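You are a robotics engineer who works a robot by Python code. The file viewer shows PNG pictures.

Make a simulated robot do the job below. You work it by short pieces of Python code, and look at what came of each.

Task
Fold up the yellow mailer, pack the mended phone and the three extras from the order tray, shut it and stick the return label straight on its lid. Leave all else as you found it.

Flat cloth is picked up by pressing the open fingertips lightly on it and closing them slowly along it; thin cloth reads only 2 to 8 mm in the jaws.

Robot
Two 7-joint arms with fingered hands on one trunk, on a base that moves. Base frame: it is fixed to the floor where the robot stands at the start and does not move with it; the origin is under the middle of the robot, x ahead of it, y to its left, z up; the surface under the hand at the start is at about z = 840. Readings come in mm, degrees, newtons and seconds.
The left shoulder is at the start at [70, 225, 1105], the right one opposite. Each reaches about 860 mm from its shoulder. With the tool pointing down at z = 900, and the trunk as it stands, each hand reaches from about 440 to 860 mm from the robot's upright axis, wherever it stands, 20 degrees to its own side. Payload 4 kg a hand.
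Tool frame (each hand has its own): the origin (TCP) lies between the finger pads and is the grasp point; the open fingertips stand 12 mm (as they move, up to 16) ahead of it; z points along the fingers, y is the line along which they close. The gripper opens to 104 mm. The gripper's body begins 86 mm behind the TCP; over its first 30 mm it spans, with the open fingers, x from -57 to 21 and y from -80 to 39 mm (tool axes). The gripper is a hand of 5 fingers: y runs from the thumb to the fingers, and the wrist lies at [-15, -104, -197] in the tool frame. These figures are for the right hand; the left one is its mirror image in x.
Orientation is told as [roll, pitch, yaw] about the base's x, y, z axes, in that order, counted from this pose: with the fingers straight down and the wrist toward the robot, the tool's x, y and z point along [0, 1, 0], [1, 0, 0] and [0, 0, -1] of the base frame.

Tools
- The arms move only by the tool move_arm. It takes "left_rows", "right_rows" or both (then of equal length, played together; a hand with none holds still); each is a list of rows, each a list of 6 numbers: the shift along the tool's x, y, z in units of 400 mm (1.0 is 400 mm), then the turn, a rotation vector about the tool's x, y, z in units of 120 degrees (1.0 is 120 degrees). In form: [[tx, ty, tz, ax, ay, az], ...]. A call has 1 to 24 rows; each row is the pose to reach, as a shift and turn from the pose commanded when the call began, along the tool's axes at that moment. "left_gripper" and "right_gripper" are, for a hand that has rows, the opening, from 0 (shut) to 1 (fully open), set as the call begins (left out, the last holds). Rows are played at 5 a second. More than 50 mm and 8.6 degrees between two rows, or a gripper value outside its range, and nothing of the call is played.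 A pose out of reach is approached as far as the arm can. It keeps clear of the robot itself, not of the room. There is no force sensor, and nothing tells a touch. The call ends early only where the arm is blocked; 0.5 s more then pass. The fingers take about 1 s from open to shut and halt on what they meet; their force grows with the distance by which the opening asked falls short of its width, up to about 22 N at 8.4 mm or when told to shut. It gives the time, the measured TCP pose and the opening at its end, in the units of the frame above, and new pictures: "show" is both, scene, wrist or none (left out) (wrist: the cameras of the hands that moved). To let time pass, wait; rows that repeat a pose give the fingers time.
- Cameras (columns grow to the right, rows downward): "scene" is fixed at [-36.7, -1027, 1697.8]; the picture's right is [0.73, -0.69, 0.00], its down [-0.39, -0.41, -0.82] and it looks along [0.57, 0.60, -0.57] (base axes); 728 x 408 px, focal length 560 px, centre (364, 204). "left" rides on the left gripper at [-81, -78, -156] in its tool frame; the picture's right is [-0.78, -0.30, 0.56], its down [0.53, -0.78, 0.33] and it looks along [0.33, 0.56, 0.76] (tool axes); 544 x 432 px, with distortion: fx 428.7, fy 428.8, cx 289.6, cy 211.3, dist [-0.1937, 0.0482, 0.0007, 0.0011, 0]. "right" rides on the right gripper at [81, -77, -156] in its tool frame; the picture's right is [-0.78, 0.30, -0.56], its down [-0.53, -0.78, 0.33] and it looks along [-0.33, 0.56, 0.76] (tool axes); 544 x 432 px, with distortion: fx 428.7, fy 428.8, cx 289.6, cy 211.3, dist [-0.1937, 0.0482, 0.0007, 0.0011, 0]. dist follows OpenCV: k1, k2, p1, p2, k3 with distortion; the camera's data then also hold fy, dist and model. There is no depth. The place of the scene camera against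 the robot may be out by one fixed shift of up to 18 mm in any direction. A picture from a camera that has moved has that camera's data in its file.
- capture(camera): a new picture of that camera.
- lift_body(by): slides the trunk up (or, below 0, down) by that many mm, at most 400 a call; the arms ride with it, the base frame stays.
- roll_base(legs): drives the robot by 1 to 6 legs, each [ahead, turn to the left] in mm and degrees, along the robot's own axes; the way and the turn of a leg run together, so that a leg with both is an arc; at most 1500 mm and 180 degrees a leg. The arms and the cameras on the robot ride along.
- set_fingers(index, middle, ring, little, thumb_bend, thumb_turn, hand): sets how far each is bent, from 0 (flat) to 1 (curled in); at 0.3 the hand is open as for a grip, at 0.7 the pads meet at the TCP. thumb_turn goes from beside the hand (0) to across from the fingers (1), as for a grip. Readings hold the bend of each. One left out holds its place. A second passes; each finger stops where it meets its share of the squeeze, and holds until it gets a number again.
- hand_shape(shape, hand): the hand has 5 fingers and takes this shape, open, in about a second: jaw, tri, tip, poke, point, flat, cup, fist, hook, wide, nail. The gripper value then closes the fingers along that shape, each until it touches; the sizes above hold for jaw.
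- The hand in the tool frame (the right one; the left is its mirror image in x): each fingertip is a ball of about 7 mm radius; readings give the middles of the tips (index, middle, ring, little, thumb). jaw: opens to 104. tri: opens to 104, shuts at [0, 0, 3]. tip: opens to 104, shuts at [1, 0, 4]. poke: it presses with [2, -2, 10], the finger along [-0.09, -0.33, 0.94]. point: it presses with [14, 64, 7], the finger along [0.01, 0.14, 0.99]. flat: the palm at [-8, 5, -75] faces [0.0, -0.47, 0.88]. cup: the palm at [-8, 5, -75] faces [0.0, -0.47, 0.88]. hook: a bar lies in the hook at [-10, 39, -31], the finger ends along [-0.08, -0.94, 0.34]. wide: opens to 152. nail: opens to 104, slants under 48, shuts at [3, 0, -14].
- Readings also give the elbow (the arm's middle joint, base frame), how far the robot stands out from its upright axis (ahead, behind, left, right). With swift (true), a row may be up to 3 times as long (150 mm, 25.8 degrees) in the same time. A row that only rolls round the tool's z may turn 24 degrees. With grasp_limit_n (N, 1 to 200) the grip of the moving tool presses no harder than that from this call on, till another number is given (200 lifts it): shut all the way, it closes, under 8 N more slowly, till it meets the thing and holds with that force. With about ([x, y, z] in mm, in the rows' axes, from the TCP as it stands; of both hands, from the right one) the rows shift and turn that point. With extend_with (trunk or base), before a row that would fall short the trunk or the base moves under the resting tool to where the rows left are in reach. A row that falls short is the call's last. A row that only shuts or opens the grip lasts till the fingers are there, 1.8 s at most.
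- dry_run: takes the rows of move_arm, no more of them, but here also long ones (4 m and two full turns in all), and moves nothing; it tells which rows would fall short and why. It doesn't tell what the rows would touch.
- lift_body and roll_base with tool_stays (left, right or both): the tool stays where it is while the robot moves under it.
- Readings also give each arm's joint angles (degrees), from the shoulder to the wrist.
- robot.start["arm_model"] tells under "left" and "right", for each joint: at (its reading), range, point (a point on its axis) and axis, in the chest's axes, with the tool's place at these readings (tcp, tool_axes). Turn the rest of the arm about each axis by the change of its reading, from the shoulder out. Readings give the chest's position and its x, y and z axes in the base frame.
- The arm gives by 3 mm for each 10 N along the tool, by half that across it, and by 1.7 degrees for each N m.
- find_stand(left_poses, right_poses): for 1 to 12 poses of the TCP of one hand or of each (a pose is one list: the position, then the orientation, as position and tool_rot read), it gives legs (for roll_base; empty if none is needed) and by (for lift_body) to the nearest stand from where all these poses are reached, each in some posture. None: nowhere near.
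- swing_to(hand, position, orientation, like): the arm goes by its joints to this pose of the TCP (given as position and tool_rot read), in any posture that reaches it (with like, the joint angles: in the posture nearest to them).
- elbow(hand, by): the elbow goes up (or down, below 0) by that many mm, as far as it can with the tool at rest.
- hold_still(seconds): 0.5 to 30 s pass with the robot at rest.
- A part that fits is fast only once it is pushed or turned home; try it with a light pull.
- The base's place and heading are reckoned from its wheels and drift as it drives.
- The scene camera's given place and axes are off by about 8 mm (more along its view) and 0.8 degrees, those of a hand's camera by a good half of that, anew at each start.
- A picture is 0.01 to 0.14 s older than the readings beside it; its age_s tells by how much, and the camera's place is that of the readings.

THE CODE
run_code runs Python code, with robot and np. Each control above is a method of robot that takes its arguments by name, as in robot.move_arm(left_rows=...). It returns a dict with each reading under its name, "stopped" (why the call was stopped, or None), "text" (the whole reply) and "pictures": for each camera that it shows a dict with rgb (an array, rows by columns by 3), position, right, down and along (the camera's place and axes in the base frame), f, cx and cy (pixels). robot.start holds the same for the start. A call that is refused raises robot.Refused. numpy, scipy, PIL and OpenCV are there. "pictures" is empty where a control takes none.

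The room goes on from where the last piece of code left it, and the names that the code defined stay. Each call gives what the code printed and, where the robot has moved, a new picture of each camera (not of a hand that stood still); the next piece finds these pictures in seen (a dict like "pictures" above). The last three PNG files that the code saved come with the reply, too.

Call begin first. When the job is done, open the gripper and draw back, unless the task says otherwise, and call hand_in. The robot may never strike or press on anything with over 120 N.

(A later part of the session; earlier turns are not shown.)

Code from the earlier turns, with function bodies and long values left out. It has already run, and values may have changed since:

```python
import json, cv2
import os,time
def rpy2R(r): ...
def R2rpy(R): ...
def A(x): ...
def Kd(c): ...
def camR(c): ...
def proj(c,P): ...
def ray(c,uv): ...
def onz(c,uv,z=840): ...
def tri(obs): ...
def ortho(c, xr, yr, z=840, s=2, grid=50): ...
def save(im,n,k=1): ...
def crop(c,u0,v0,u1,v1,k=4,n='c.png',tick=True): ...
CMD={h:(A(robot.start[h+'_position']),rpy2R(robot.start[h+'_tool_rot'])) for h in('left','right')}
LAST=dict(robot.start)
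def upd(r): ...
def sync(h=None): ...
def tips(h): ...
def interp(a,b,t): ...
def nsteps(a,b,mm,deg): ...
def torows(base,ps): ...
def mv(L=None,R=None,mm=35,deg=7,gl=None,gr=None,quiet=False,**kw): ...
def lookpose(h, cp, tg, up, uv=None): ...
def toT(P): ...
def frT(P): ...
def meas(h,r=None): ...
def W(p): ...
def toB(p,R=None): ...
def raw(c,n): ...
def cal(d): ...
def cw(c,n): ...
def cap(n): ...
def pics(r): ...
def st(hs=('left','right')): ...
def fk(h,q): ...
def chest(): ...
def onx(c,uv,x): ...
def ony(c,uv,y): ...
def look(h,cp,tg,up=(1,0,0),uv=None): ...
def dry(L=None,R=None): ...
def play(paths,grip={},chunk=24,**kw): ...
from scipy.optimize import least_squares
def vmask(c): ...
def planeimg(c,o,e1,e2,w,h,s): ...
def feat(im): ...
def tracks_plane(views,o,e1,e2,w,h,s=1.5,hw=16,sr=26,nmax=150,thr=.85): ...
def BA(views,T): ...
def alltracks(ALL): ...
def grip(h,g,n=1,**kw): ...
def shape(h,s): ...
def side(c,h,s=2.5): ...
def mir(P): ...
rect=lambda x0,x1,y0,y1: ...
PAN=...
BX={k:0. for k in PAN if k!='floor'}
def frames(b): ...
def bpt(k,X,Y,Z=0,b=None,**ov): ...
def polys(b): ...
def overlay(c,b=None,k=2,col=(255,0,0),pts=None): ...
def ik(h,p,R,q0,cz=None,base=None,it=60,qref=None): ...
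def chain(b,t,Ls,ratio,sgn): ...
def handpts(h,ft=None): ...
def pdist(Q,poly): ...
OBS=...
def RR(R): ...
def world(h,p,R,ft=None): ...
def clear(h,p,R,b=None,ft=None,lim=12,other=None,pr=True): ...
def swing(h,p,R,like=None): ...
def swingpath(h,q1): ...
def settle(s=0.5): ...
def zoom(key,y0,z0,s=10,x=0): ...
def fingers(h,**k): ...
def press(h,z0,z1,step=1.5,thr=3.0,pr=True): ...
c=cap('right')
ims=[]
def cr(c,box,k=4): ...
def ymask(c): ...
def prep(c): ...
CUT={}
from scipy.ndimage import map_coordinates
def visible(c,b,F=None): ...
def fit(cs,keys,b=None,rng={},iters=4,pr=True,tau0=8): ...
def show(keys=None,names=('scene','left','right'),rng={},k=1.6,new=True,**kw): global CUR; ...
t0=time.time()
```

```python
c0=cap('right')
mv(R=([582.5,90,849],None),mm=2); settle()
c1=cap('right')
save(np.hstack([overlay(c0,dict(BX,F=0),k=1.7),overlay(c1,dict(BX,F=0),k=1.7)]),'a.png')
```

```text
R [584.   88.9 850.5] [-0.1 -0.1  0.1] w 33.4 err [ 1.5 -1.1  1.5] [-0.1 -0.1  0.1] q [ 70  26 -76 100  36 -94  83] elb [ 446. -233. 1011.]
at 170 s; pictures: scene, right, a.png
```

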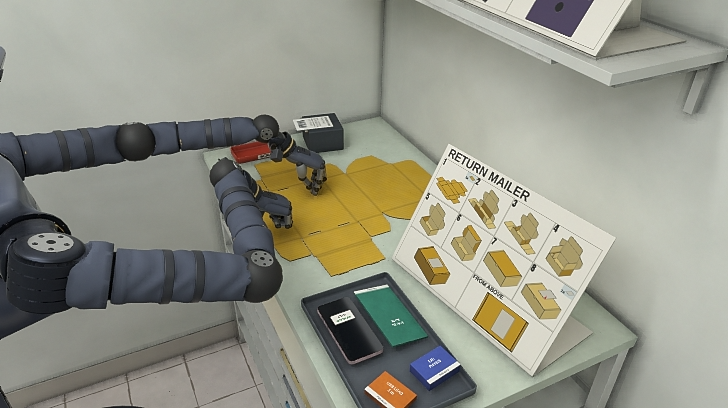

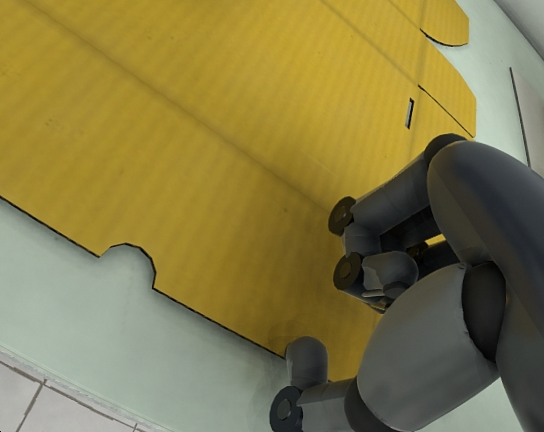

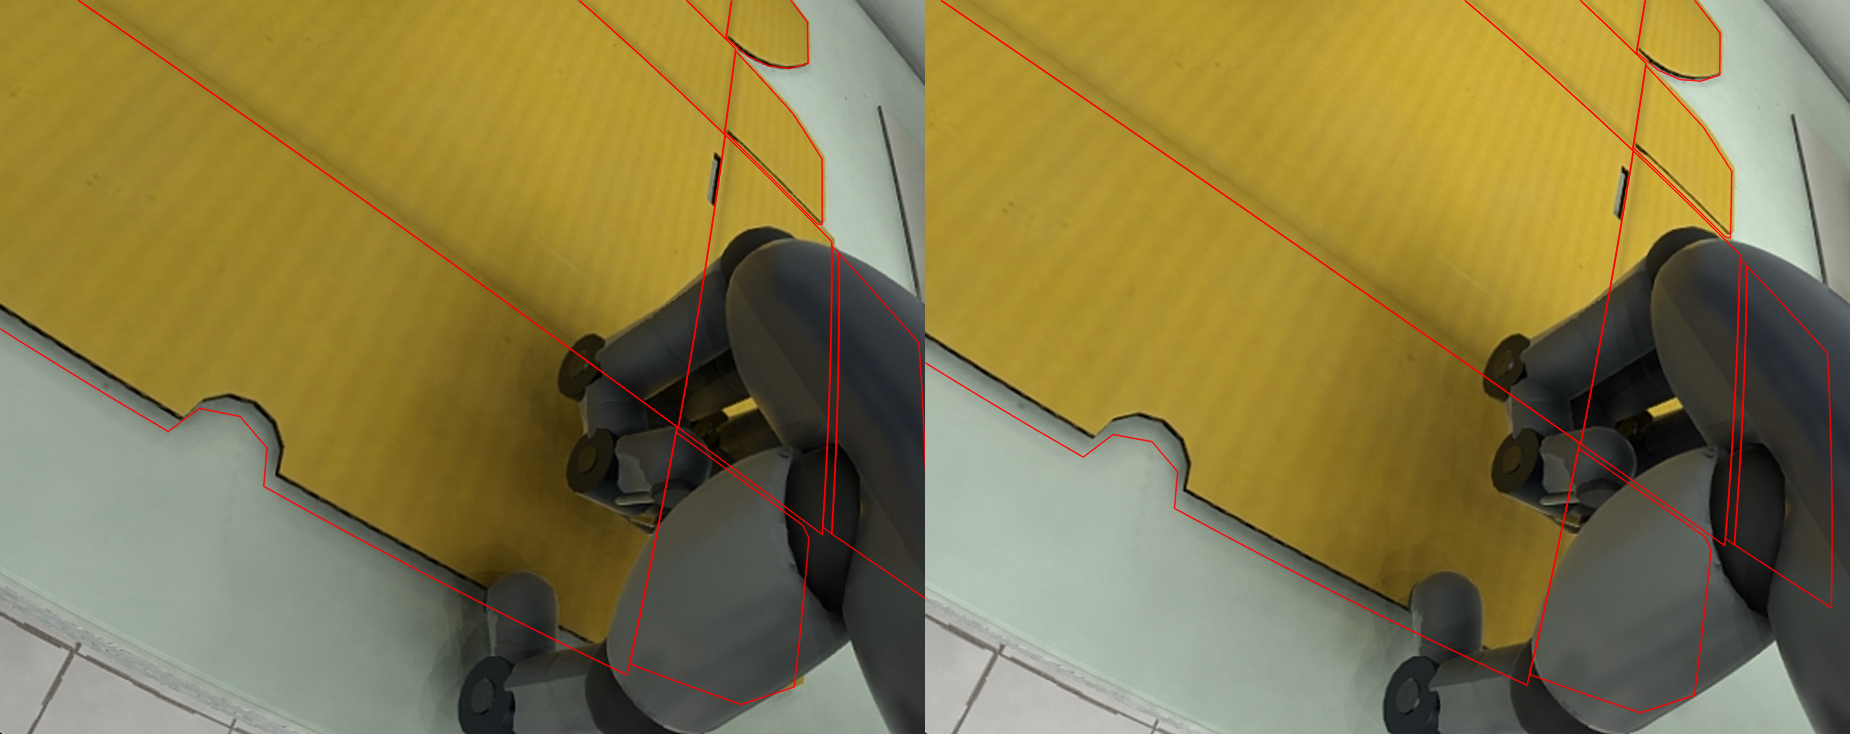

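```python
mv(R=([582,90,900],None),L=([735,215,900],None),quiet=True)
mv(L=([640,300,1000],[-20,-5,10]),R=([620,-10,1000],[20,-5,0]))
shape('left','point'); shape('right','point'); settle(3)
print(LAST['left_fingertips'],LAST['right_fingertips'])
BX.update(F=0,x=709,y=162,yaw=1); BX['z']=842.6
show(['x','y','yaw','z'])
```

```text
L [641.3 299.7 997.8] [-19.9  -5.1  10.3] w 0.1 err [ 1.3 -0.3 -2.2] [ 0.1 -0.1  0.3] q [ 85  32 -71  77  70 -60  44] elb [ 228.  475. 1092.]
R [ 618.5  -10.4 1001.5] [19.8 -5.   0.1] w 33.4 err [-1.5 -0.4  1.5] [-0.2 -0.   0.1] q [ 72  51 -56 113  52 -83  77] elb [ 412. -366. 1054.]
[[-13.3, 63.0, 0.6], [10.4, -6.8, -58.2], [25.4, -10.3, -61.9], [36.7, -9.7, -66.9], [-18.3, 30.0, -27.3]] [[14.2, 62.9, -0.1], [-10.5, -7.0, -57.0], [-24.9, -10.3, -63.2], [-36.8, -9.9, -66.3], [17.3, 29.4, -27.1]]
fit {'x': 708.5, 'y': 160.5, 'yaw': 0.3, 'z': 845.3}
at 180 s; pictures: scene, right, left, a.png
```

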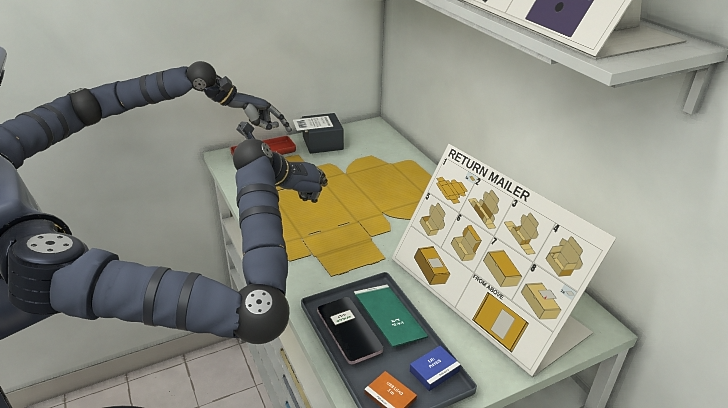

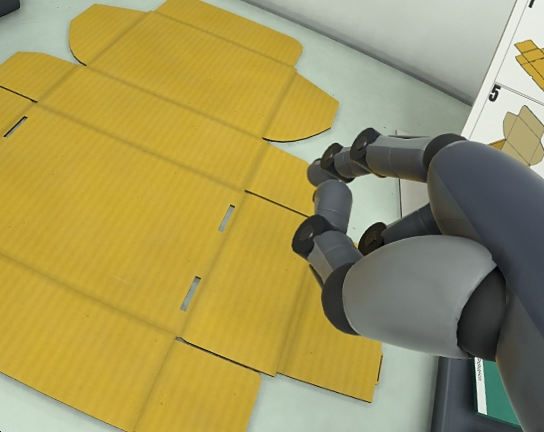

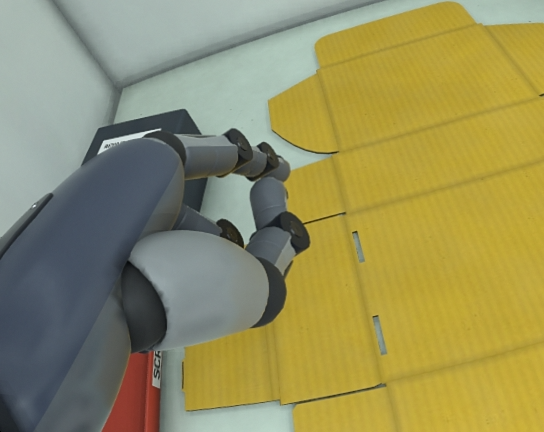

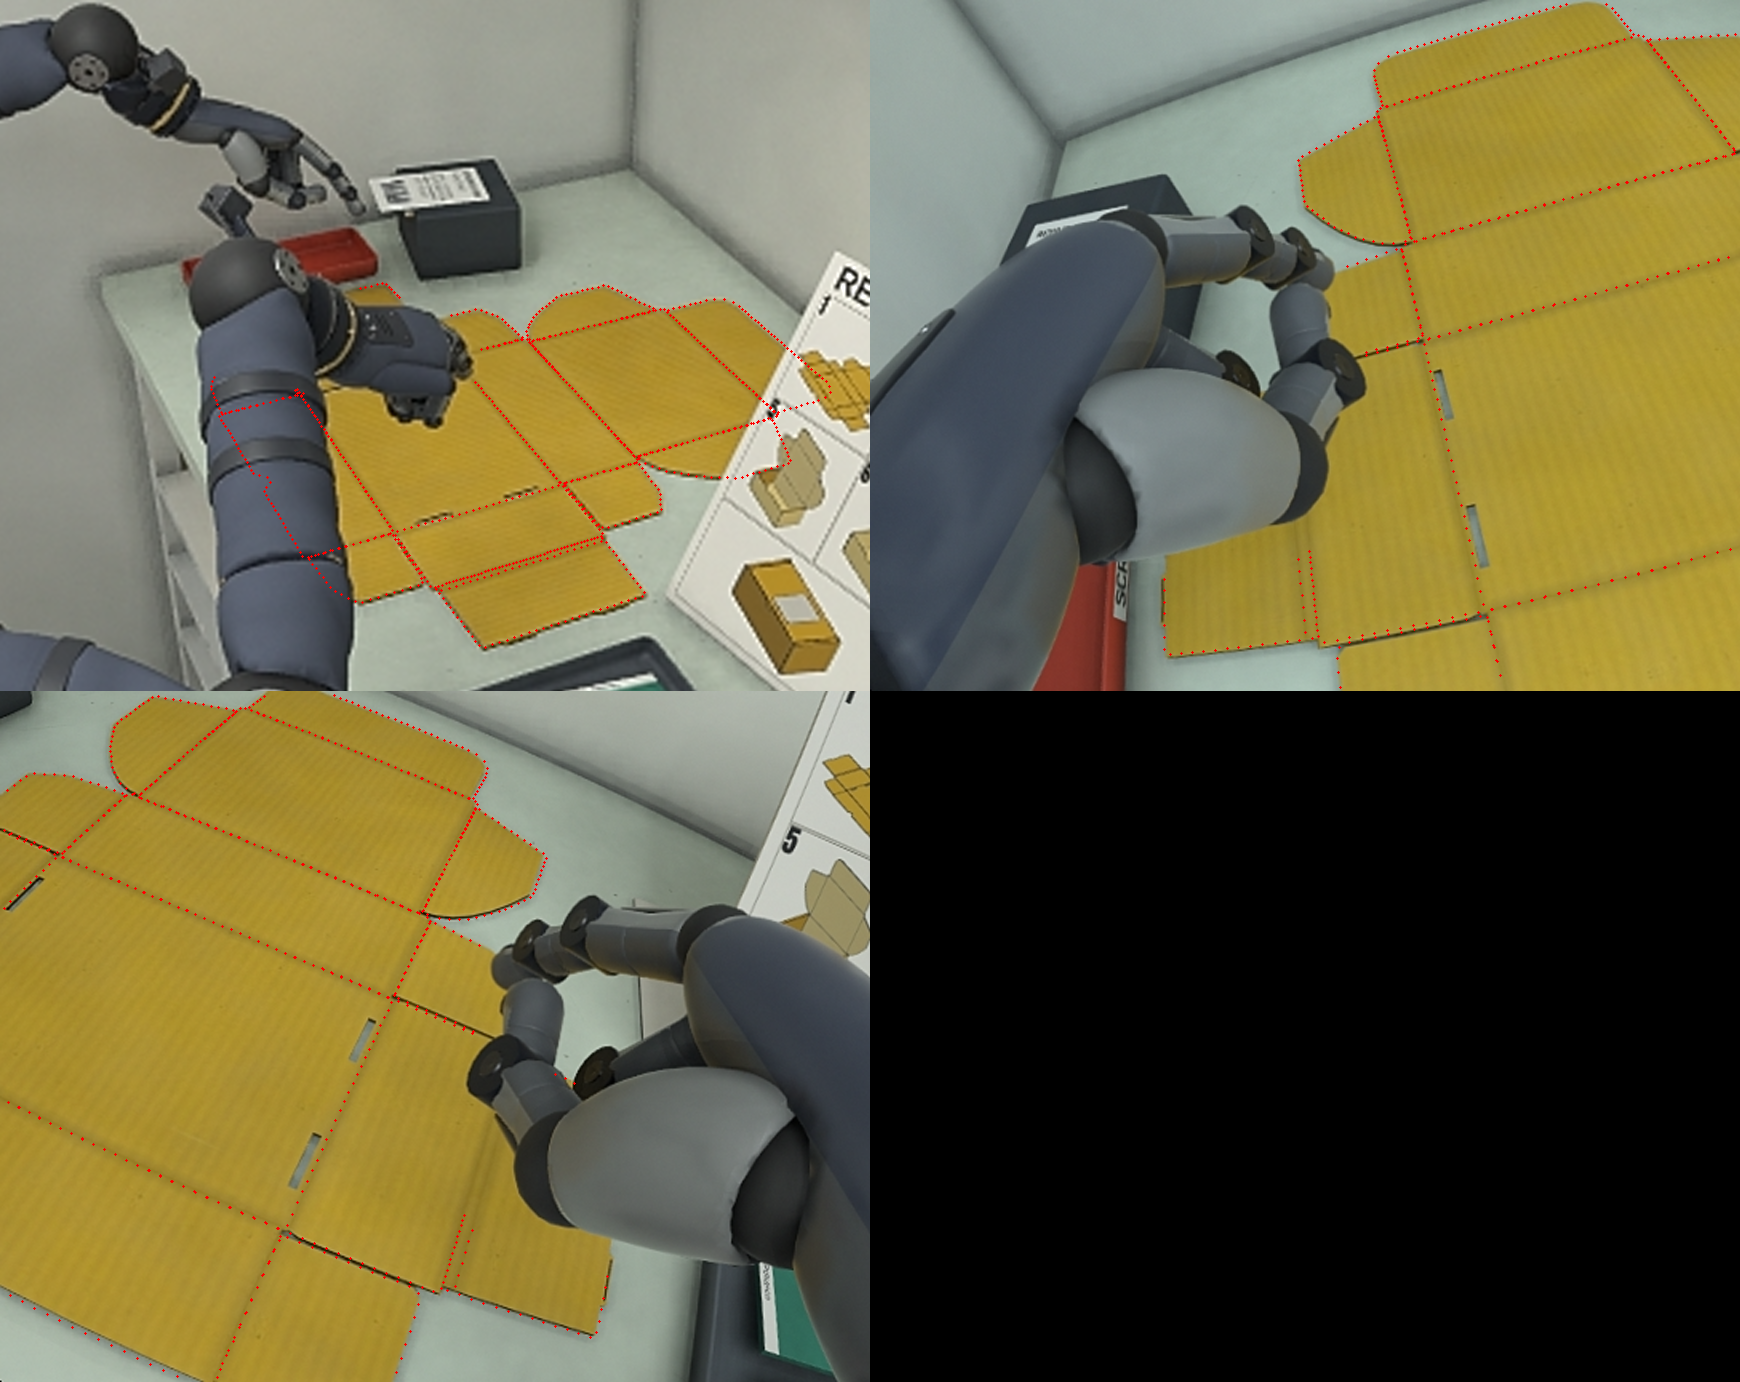

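```python
BX['z']=843
def at(h,i,P,R):
    R=RR(R); t=A(LAST[h+'_fingertips'][i]) if np.ndim(i)==0 else A(i); return (A(P)-R@t,R)
def reach(h,p,R):
    q,e,el=ik(h,p,R,LAST[h+'_joint angles']); print('   ik',h[0],q.round(),round(e),el.round())
RL=[0,-12,0];RRt=[0,-12,0]
for z in(880,848):
    a=at('left',0,[797,372,z],RL); b=at('right',0,[797,-50,z],RRt)
    clear('left',*a,lim=40);clear('right',*b,lim=40);reach('left',*a);reach('right',*b)
r=dry(L=a,R=b)
```

```text
l [735.3 385.3 867.5] table/index2:31 iL/index2:32 sL/index2:33 oL/index2:34 eBL/index2:36
   r [735.5 -64.2 866.8] iR/index2:31 table/index2:31 sR/index2:32 oR/index2:33 card/ring0:35 eBR/index2:36
   ik l [ 79.  17. -75.  38.  70. -39.   6.] 0 [ 282.  400. 1053.]
   ik r [ 66.  44. -68.  90.  30. -71.  65.] 0 [ 417. -335. 1018.]
   l [735.3 385.3 835.5] table/index2:-1 iL/thumb1:6 sL/thumb1:8 oL/thumb1:11 eBL/index2:16 scrap/little0:32
   r [735.5 -64.2 834.8] table/index2:-1 iR/thumb1:5 sR/thumb1:7 oR/thumb1:11 eBR/index2:16 card/ring0:35
   ik l [ 76.  15. -76.  35.  71. -36.   3.] 0 [ 283.  392. 1039.]
   ik r [ 63.  44. -69.  89.  27. -68.  67.] 0 [ 413. -333. 1005.]
every row is in reach
at 180 s; pictures: scene
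```

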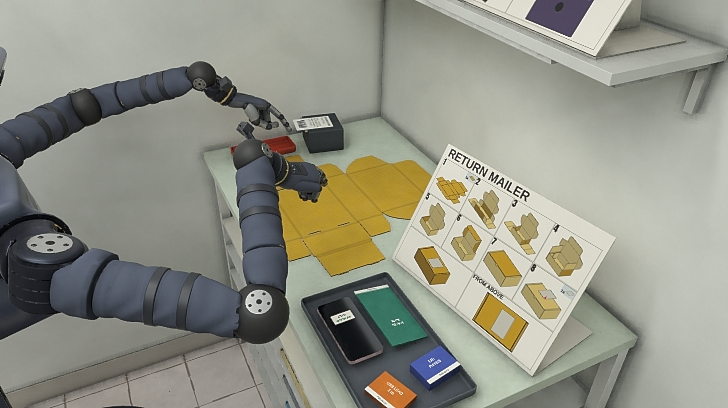

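```python
RL=[0,-6,0];RRt=[0,-6,0]
mv(L=[at('left',0,[790,360,960],RL),at('left',0,[797,372,862],RL)],R=[at('right',0,[790,-40,960],RRt),at('right',0,[797,-50,862],RRt)],mm=25)
for h in('left','right'):
    z=CMD[h][0][2]; press(h,z-11,z-20,step=1.2,thr=1.3); print(tips(h)[0])
show(['x','y','yaw'])
```

```text
L [734.5 385.6 856.6] [-0.2 -5.8 -0.2] w 0.1 err [0.2 0.3 0.6] [-0.2  0.2 -0.2] q [ 80   9 -70  23  73 -45  -6] elb [ 301.  361. 1060.]
R [734.5 -63.6 852.9] [ 0.1 -6.   0.1] w 96.1 err [ 0.   0.6 -2.4] [0.1 0.  0.1] q [ 68  43 -69  86  37 -71  62] elb [ 424. -327. 1025.]
845.0:0.5 843.8:1.1 842.6:-0.5 841.4:-0.1 840.2:-0.3 839.0:-0.5 837.8:0.3 836.6:-0.0 
L [734.5 384.3 836.6] [-0.3 -6.4 -0.2] w 95.9 err [ 0.2 -1.  -0. ] [-0.3 -0.4 -0.2] q [ 78   8 -69  21  74 -43  -8] elb [ 304.  355. 1050.]
[796.8 370.1 843.6]
844.3:-1.3 843.1:-0.7 841.9:-0.3 840.7:0.2 839.5:-0.0 838.3:0.7 837.1:1.3 835.9:2.1 
R [732.5 -63.6 838. ] [ 0.2 -6.5  0.1] w 96.1 err [-1.9  0.6  2.1] [ 0.2 -0.5  0.1] q [ 66  43 -70  85  35 -69  62] elb [ 421. -327. 1016.]
[795.4 -49.1 844.9]
fit {'x': 710.2, 'y': 160.1, 'yaw': 0.4}
at 200 s; pictures: scene, right, left, a.png
```

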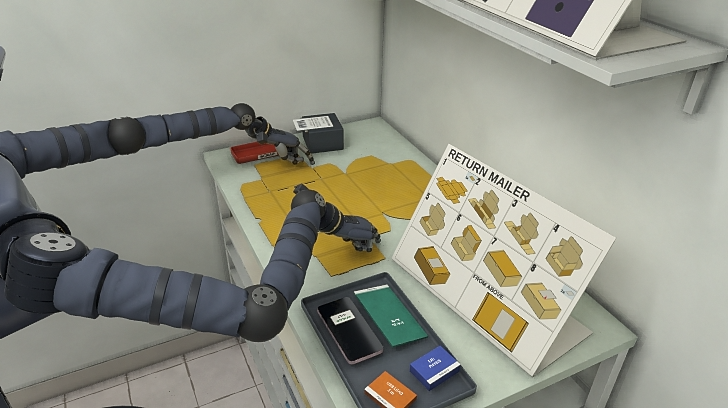

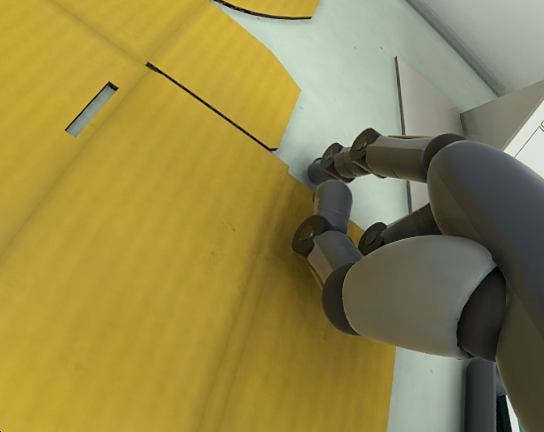

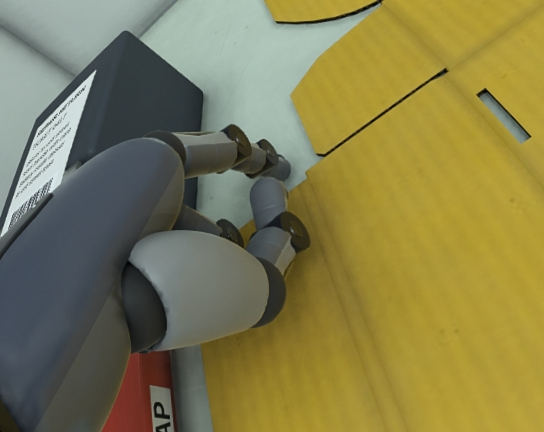

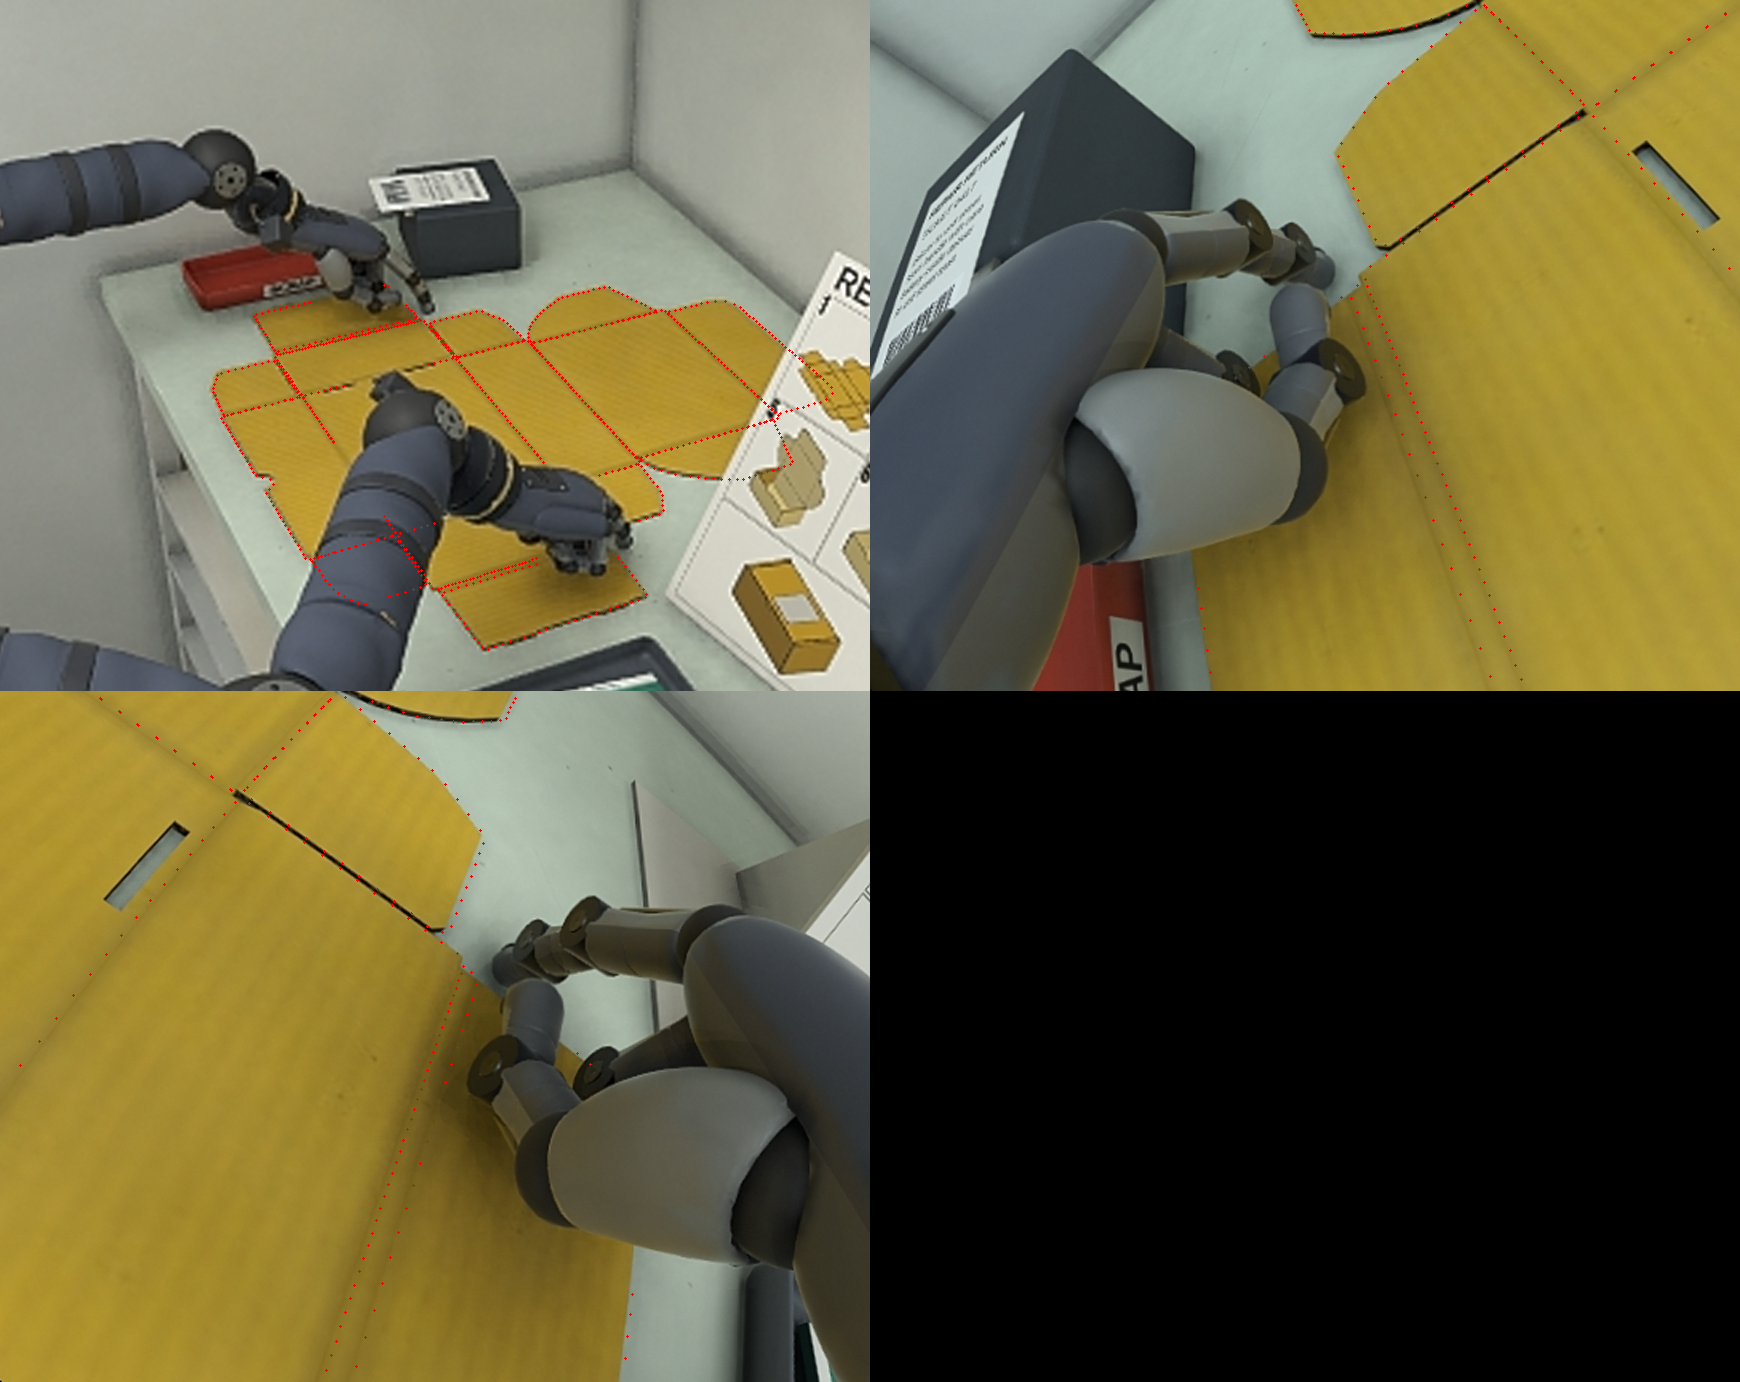

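```python
def rel(L=None,R=None,**kw):
    return mv(L=None if L is None else (CMD['left'][0]+A(L),None),R=None if R is None else (CMD['right'][0]+A(R),None),**kw)
rel(L=[0,0,0.6],R=[0,0,1.2],quiet=True)
rel(L=[-45,0,0],R=[-45,0,0],mm=5); settle()
print(tips('left')[0],tips('right')[0])
show(['x','y','yaw'],rng={'x':(660,712)})
```

```text
L [687.1 386.  838.9] [-0.2 -6.2  0. ] w 0.2 err [-2.2  0.7  1.7] [-0.2 -0.2 -0. ] q [ 76  24 -78  52  67 -45  14] elb [ 258.  436. 1043.]
R [688.9 -64.9 837.9] [ 0.1 -6.3  0.1] w 96.1 err [-0.6 -0.7  0.8] [ 0.1 -0.3  0.1] q [ 64  47 -69  97  33 -74  68] elb [ 410. -348. 1016.]
[749.4 371.5 845.7] [749.4 -52.5 845.2]
fit {'x': 671.8, 'y': 160.8, 'yaw': -0.3}
at 204 s; pictures: scene, right, left, a.png
```

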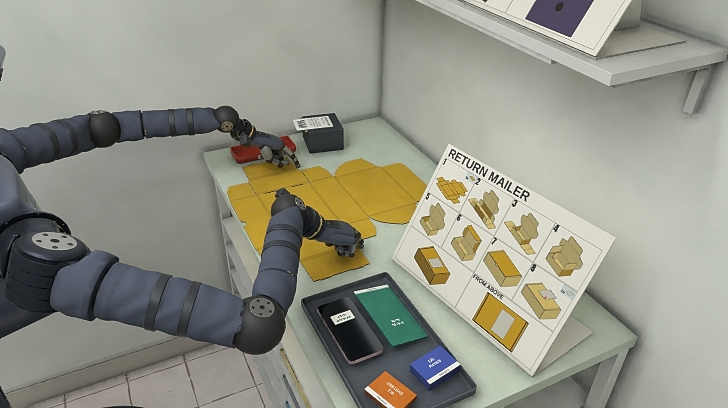

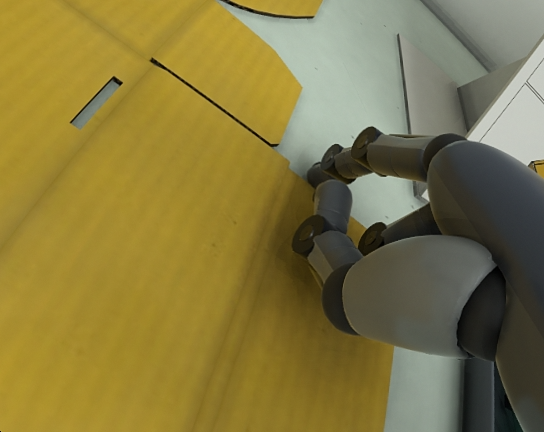

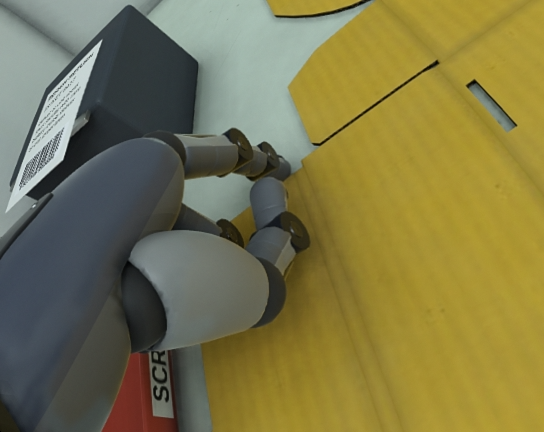

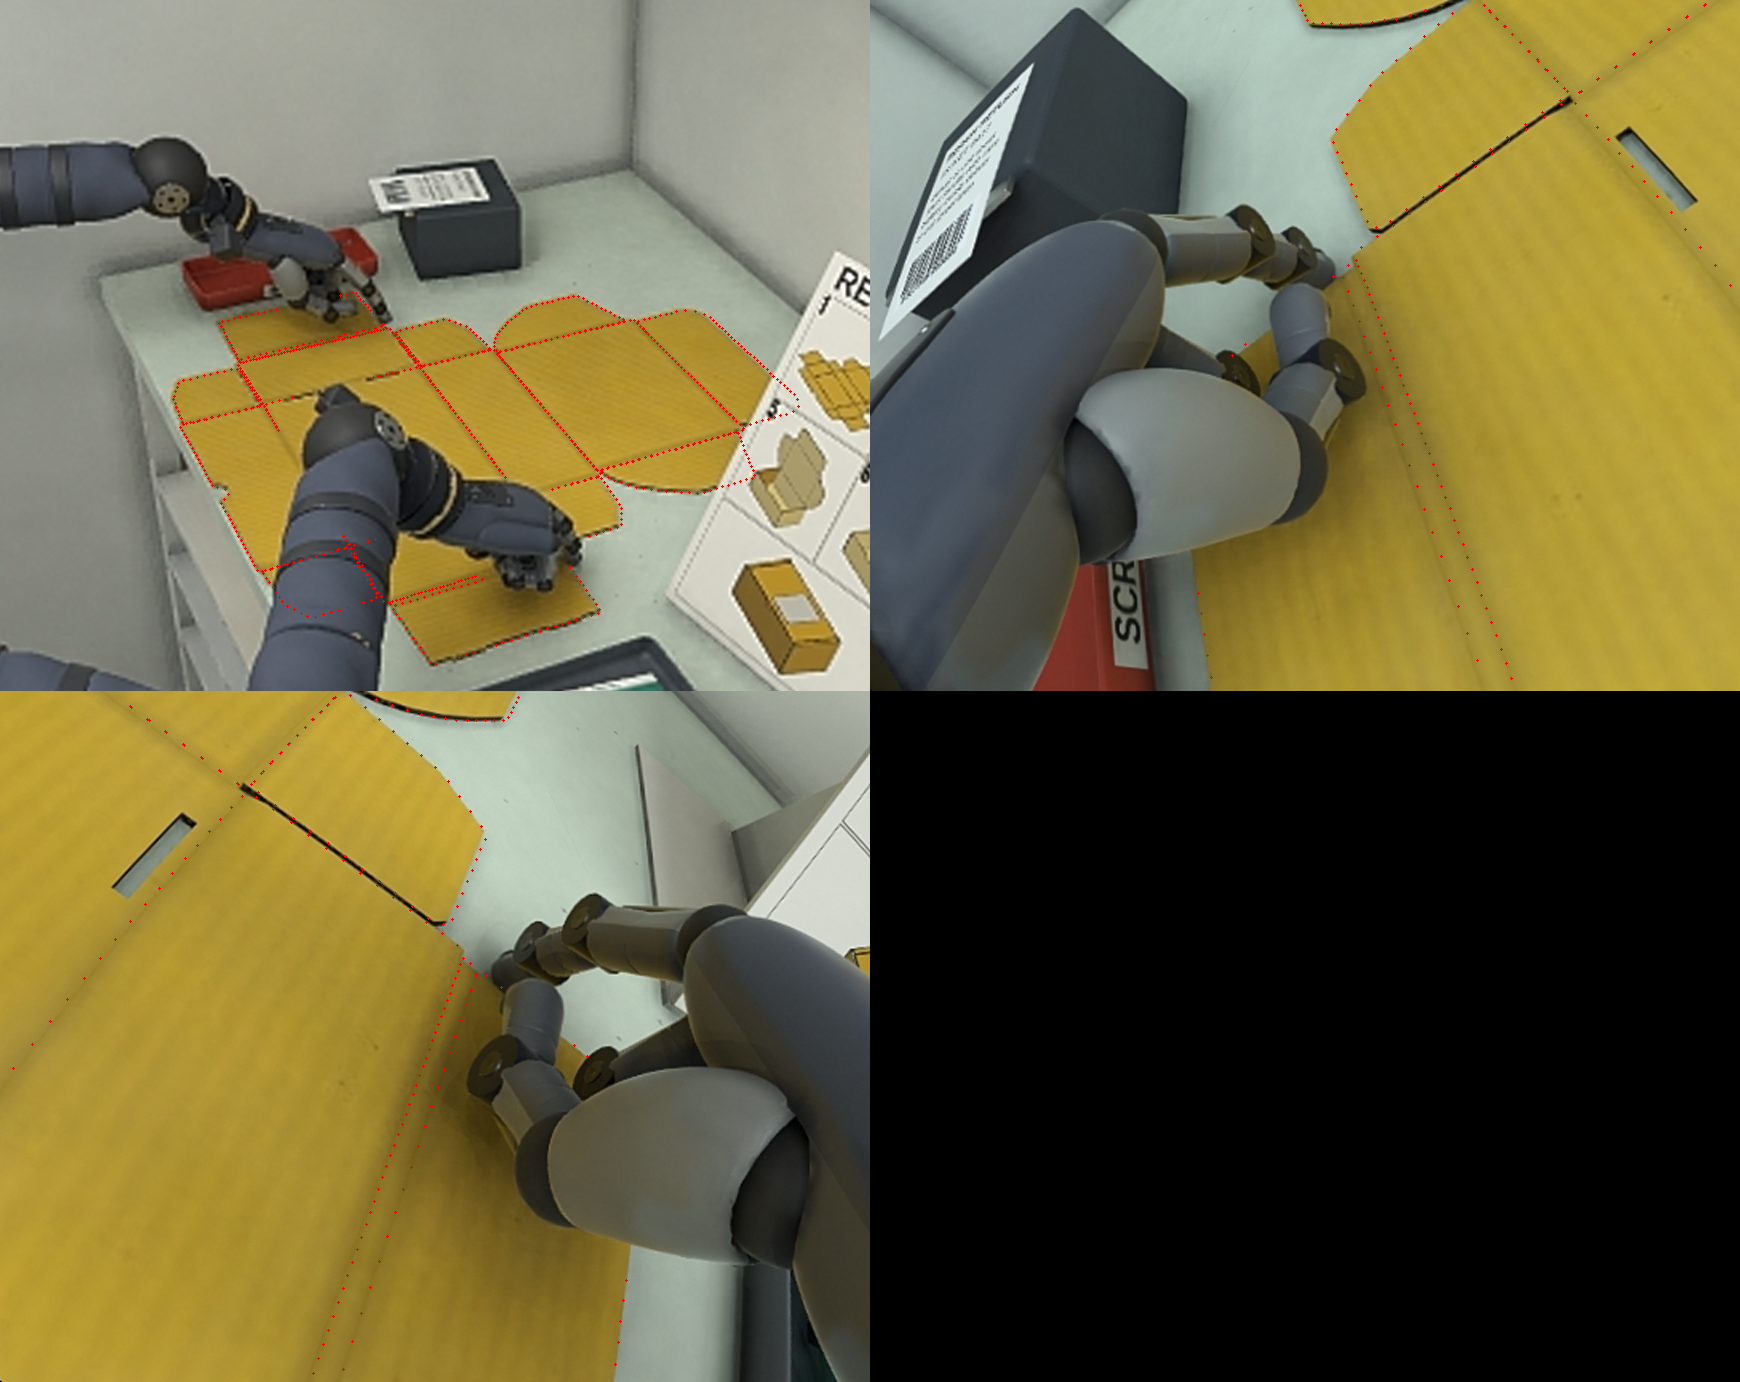

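```python
rel(L=[-60,0,0],R=[-60,0,0],mm=6)
r=upd(robot.elbow(hand='left',by=-70)); st(['left'])
rel(L=[-60,0,0],R=[-60,0,0],mm=6); settle()
BX['x']=552
show(['x','y','yaw','F'],rng={'x':(540,600),'F':(-30,5)})
```

```text
L [629.1 384.7 838. ] [-0.1 -6.4  0. ] w 0.0 err [-0.2 -0.6  0.8] [-0.1 -0.4 -0. ] q [ 74  36 -79  74  59 -48  27] elb [ 206.  485. 1040.]
R [630.7 -64.7 837.1] [ 0.1 -6.3 -0.1] w 0.0 err [ 1.2 -0.5 -0. ] [ 0.1 -0.3 -0.1] q [ 60  51 -69 110  30 -81  75] elb [ 394. -370. 1013.]
L [627.7 384.8 839. ] [-0.1 -6.4 -0.1] w 95.9 err [-1.6 -0.5  1.8] [-0.1 -0.4 -0.1] q [ 58  30 -49  74  46 -60  15] elb [204. 453. 966.]
L [570.  385.5 837.5] [-0.  -6.3 -0.1] w 95.9 err [0.7 0.2 0.3] [-0.  -0.3 -0.1] q [ 52  39 -48  90  45 -64  21] elb [153. 483. 956.]
R [568.8 -63.  838. ] [ 0.2 -6.3  0.1] w 95.9 err [-0.7  1.2  0.9] [ 0.2 -0.3  0.1] q [ 59  53 -71 122  28 -88  82] elb [ 381. -384. 1009.]
fit {'x': 552.1, 'y': 159.9, 'yaw': 0.1, 'F': 3.9}
at 212 s; pictures: scene, right, left, a.png
```

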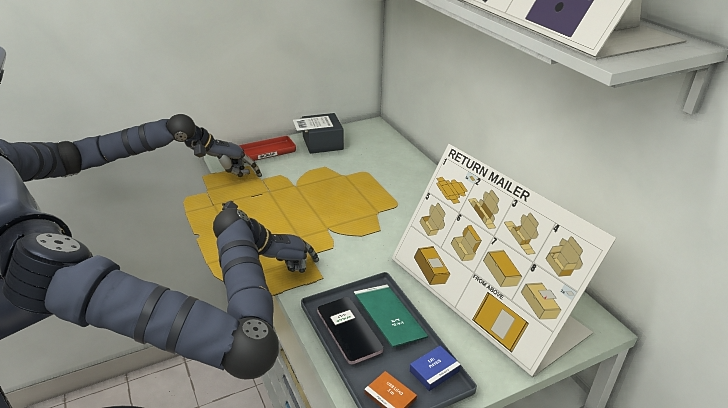

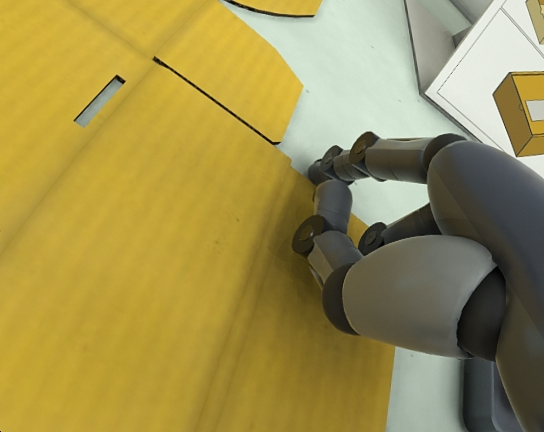

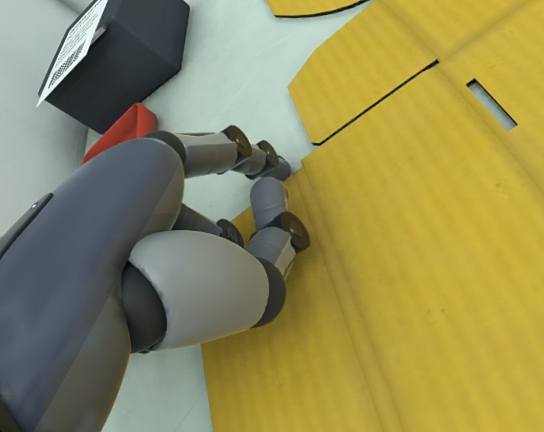

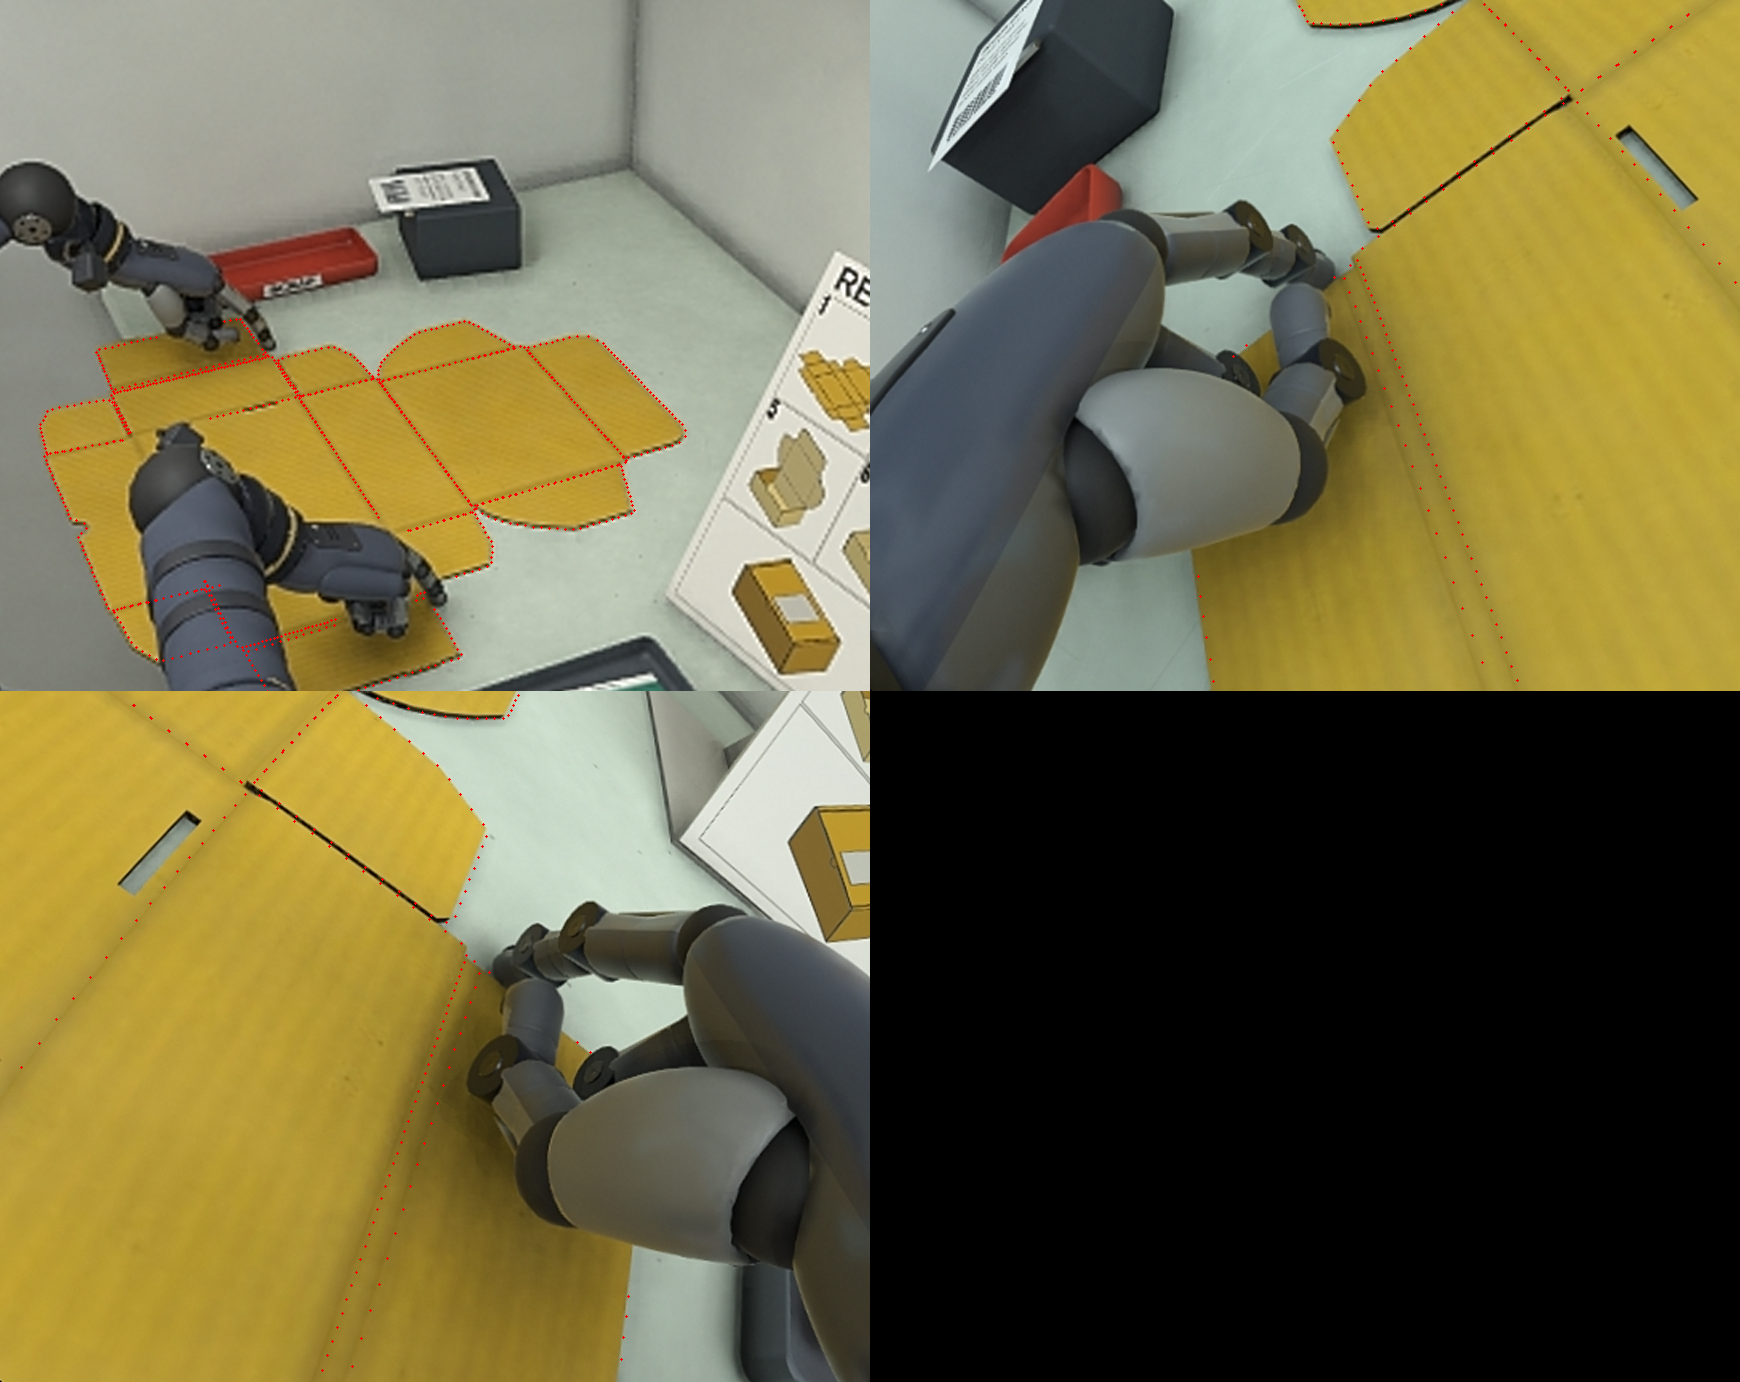

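```python
BX['F']=0.
rel(L=[5,0,70],R=[5,0,70],quiet=True)
mv(L=([500,270,960],[0,-10,0]),R=([640,40,940],[0,5,0]))
shape('right','jaw'); grip('right',0); 
shape('left','nail'); grip('left',0.42); settle(3); fingers('left',index=1.0); settle(3)
print(LAST['left_fingertips'],LAST['right_fingertips'])
def armclear(h,p,R,b=None,q0=None):
    q,e,el=ik(h,p,R,q0 if q0 is not None else LAST[h+'_joint angles']); wr=A(p)+RR(R)@A([15 if h=='left' else -15,-104,-197])
    Q=wr+(el-wr)*np.linspace(0,1,20)[:,None]; res=[]
    for k,(Rk,t) in frames(b or BX).items(): res.append(((pdist((Q-t)@Rk,PAN[k][3])-46).min(),k))
    for k,(lo,hi) in OBS.items(): res.append(((np.linalg.norm(Q-np.clip(Q,lo,hi),axis=1)-np.linspace(46,58,20)).min(),k))
    d,k=min(res); print(f'      arm {h[0]} q',q.round().astype(int),'e',round(e),'elb',el.round().astype(int),f'{k}:{d:.0f}'); return q
def tilted(th,b=None):
    b=dict(b or BX); hp=bpt('floor',77,0,b=b); b['pitch']=th; b['B']=th
    d=hp-bpt('floor',77,0,b=b); b['x']+=d[0];b['y']+=d[1];b['z']+=d[2]; return b
HR=at('right',0,[677,90,850],[0,12,0])
for th in (0,20,40,55,62):
    b=tilted(th); print(th,bpt('F',-154,80,b=b))
    a=at('left',4,bpt('F',-140,80,-9,b=b),[0,-10-th*0.2,0])
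    clear('left',*a,b=b,other=HR,lim=20); armclear('left',*a,b=b); clear('right',*HR,b=b,lim=30); armclear('right',*HR,b=b)
```

```text
L [499.5 269.4 959.1] [ -0.2 -10.    0.1] w 0.0 err [-0.5 -0.6 -0.9] [-0.2 -0.   0.1] q [ 58  36 -46 118  41 -88  42] elb [179. 482. 978.]
R [641.   38.6 939.7] [-0.1  5.3  0.2] w 0.0 err [ 1.  -1.4 -0.3] [-0.1  0.3  0.2] q [ 77  30 -65  91  48 -97  67] elb [ 452. -251. 1056.]
[[-5.3, -6.2, -58.0], [9.5, -4.9, -46.5], [24.8, -6.7, -55.3], [37.1, -8.2, -61.8], [-1.3, -29.8, -15.9]] [[5.8, -0.5, 1.9], [-9.5, 2.6, 3.7], [-26.7, 3.2, -0.4], [-43.3, 40.8, -12.0], [-2.4, 3.2, -0.9]]
0 [397.9 239.6 843. ]
   l [444.  240.9 823.5] F/thumb1:-2 floor/middle0:9 eFL/ring1:12 oL/ring0:18
      arm l q [ 39  40 -55 126  22 -77  50] e 0 elb [107 478 915] wallL:49
   r [677.9  84.2 851.8] B/middle2:-4 table/middle2:-1 wR/little2:4 eBR/ring2:7 lid/little2:8
      arm r q [ 73  19 -68  68  47 -86  61] e 0 elb [ 453 -192 1028] tray:122
20 [411.9 239.6 922. ]
   l [454.7 240.9 900.5] F/thumb2:0 eFL/ring1:17
      arm l q [ 47  40 -51 130  28 -84  50] e 0 elb [136 483 940] wallL:44
   r [677.9  84.2 851.8] B/middle2:-4 table/middle2:-1 wR/little2:4 eBR/ring2:7 lid/little2:8
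      arm r q [ 73  19 -68  68  47 -86  61] e 0 elb [ 453 -192 1028] iR:98
40 [452.  239.7 991.5]
   l [490.2 241.  969.7] F/thumb2:0 eFL/ring1:16
      arm l q [ 56  35 -48 126  32 -87  47] e 0 elb [177 476 968] wallL:51
   r [677.9  84.2 851.8] B/middle2:-4 table/middle2:-1 wR/little2:4 eBR/ring2:7 lid/little2:8
      arm r q [ 73  19 -68  68  47 -86  61] e 0 elb [ 453 -192 1028] eFR:55
55 [ 496.4  239.8 1032.2]
   l [ 530.6  241.1 1011.4] F/thumb2:0 eFL/ring1:14
      arm l q [ 62  31 -47 118  33 -85  44] e 0 elb [206 463 987] wallL:64
   r [677.9  84.2 851.8] B/middle2:-4 table/middle2:-1 wR/little2:4 eBR/ring2:7 lid/little2:8
      arm r q [ 73  19 -68  68  47 -86  61] e 0 elb [ 453 -192 1028] eFR:6
62 [ 520.5  239.8 1047. ]
   l [ 552.7  241.1 1027. ] F/thumb2:0 eFL/ring1:13
      arm l q [ 64  29 -47 114  33 -84  43] e 0 elb [219 455 995] wallL:72
   r [677.9  84.2 851.8] B/middle2:-4 table/middle2:-1 wR/little2:4 eBR/ring2:7 lid/little2:8
      arm r q [ 73  19 -68  68  47 -86  61] e 0 elb [ 453 -192 1028] eFR:-16
at 230 s; pictures: scene, right, left
```

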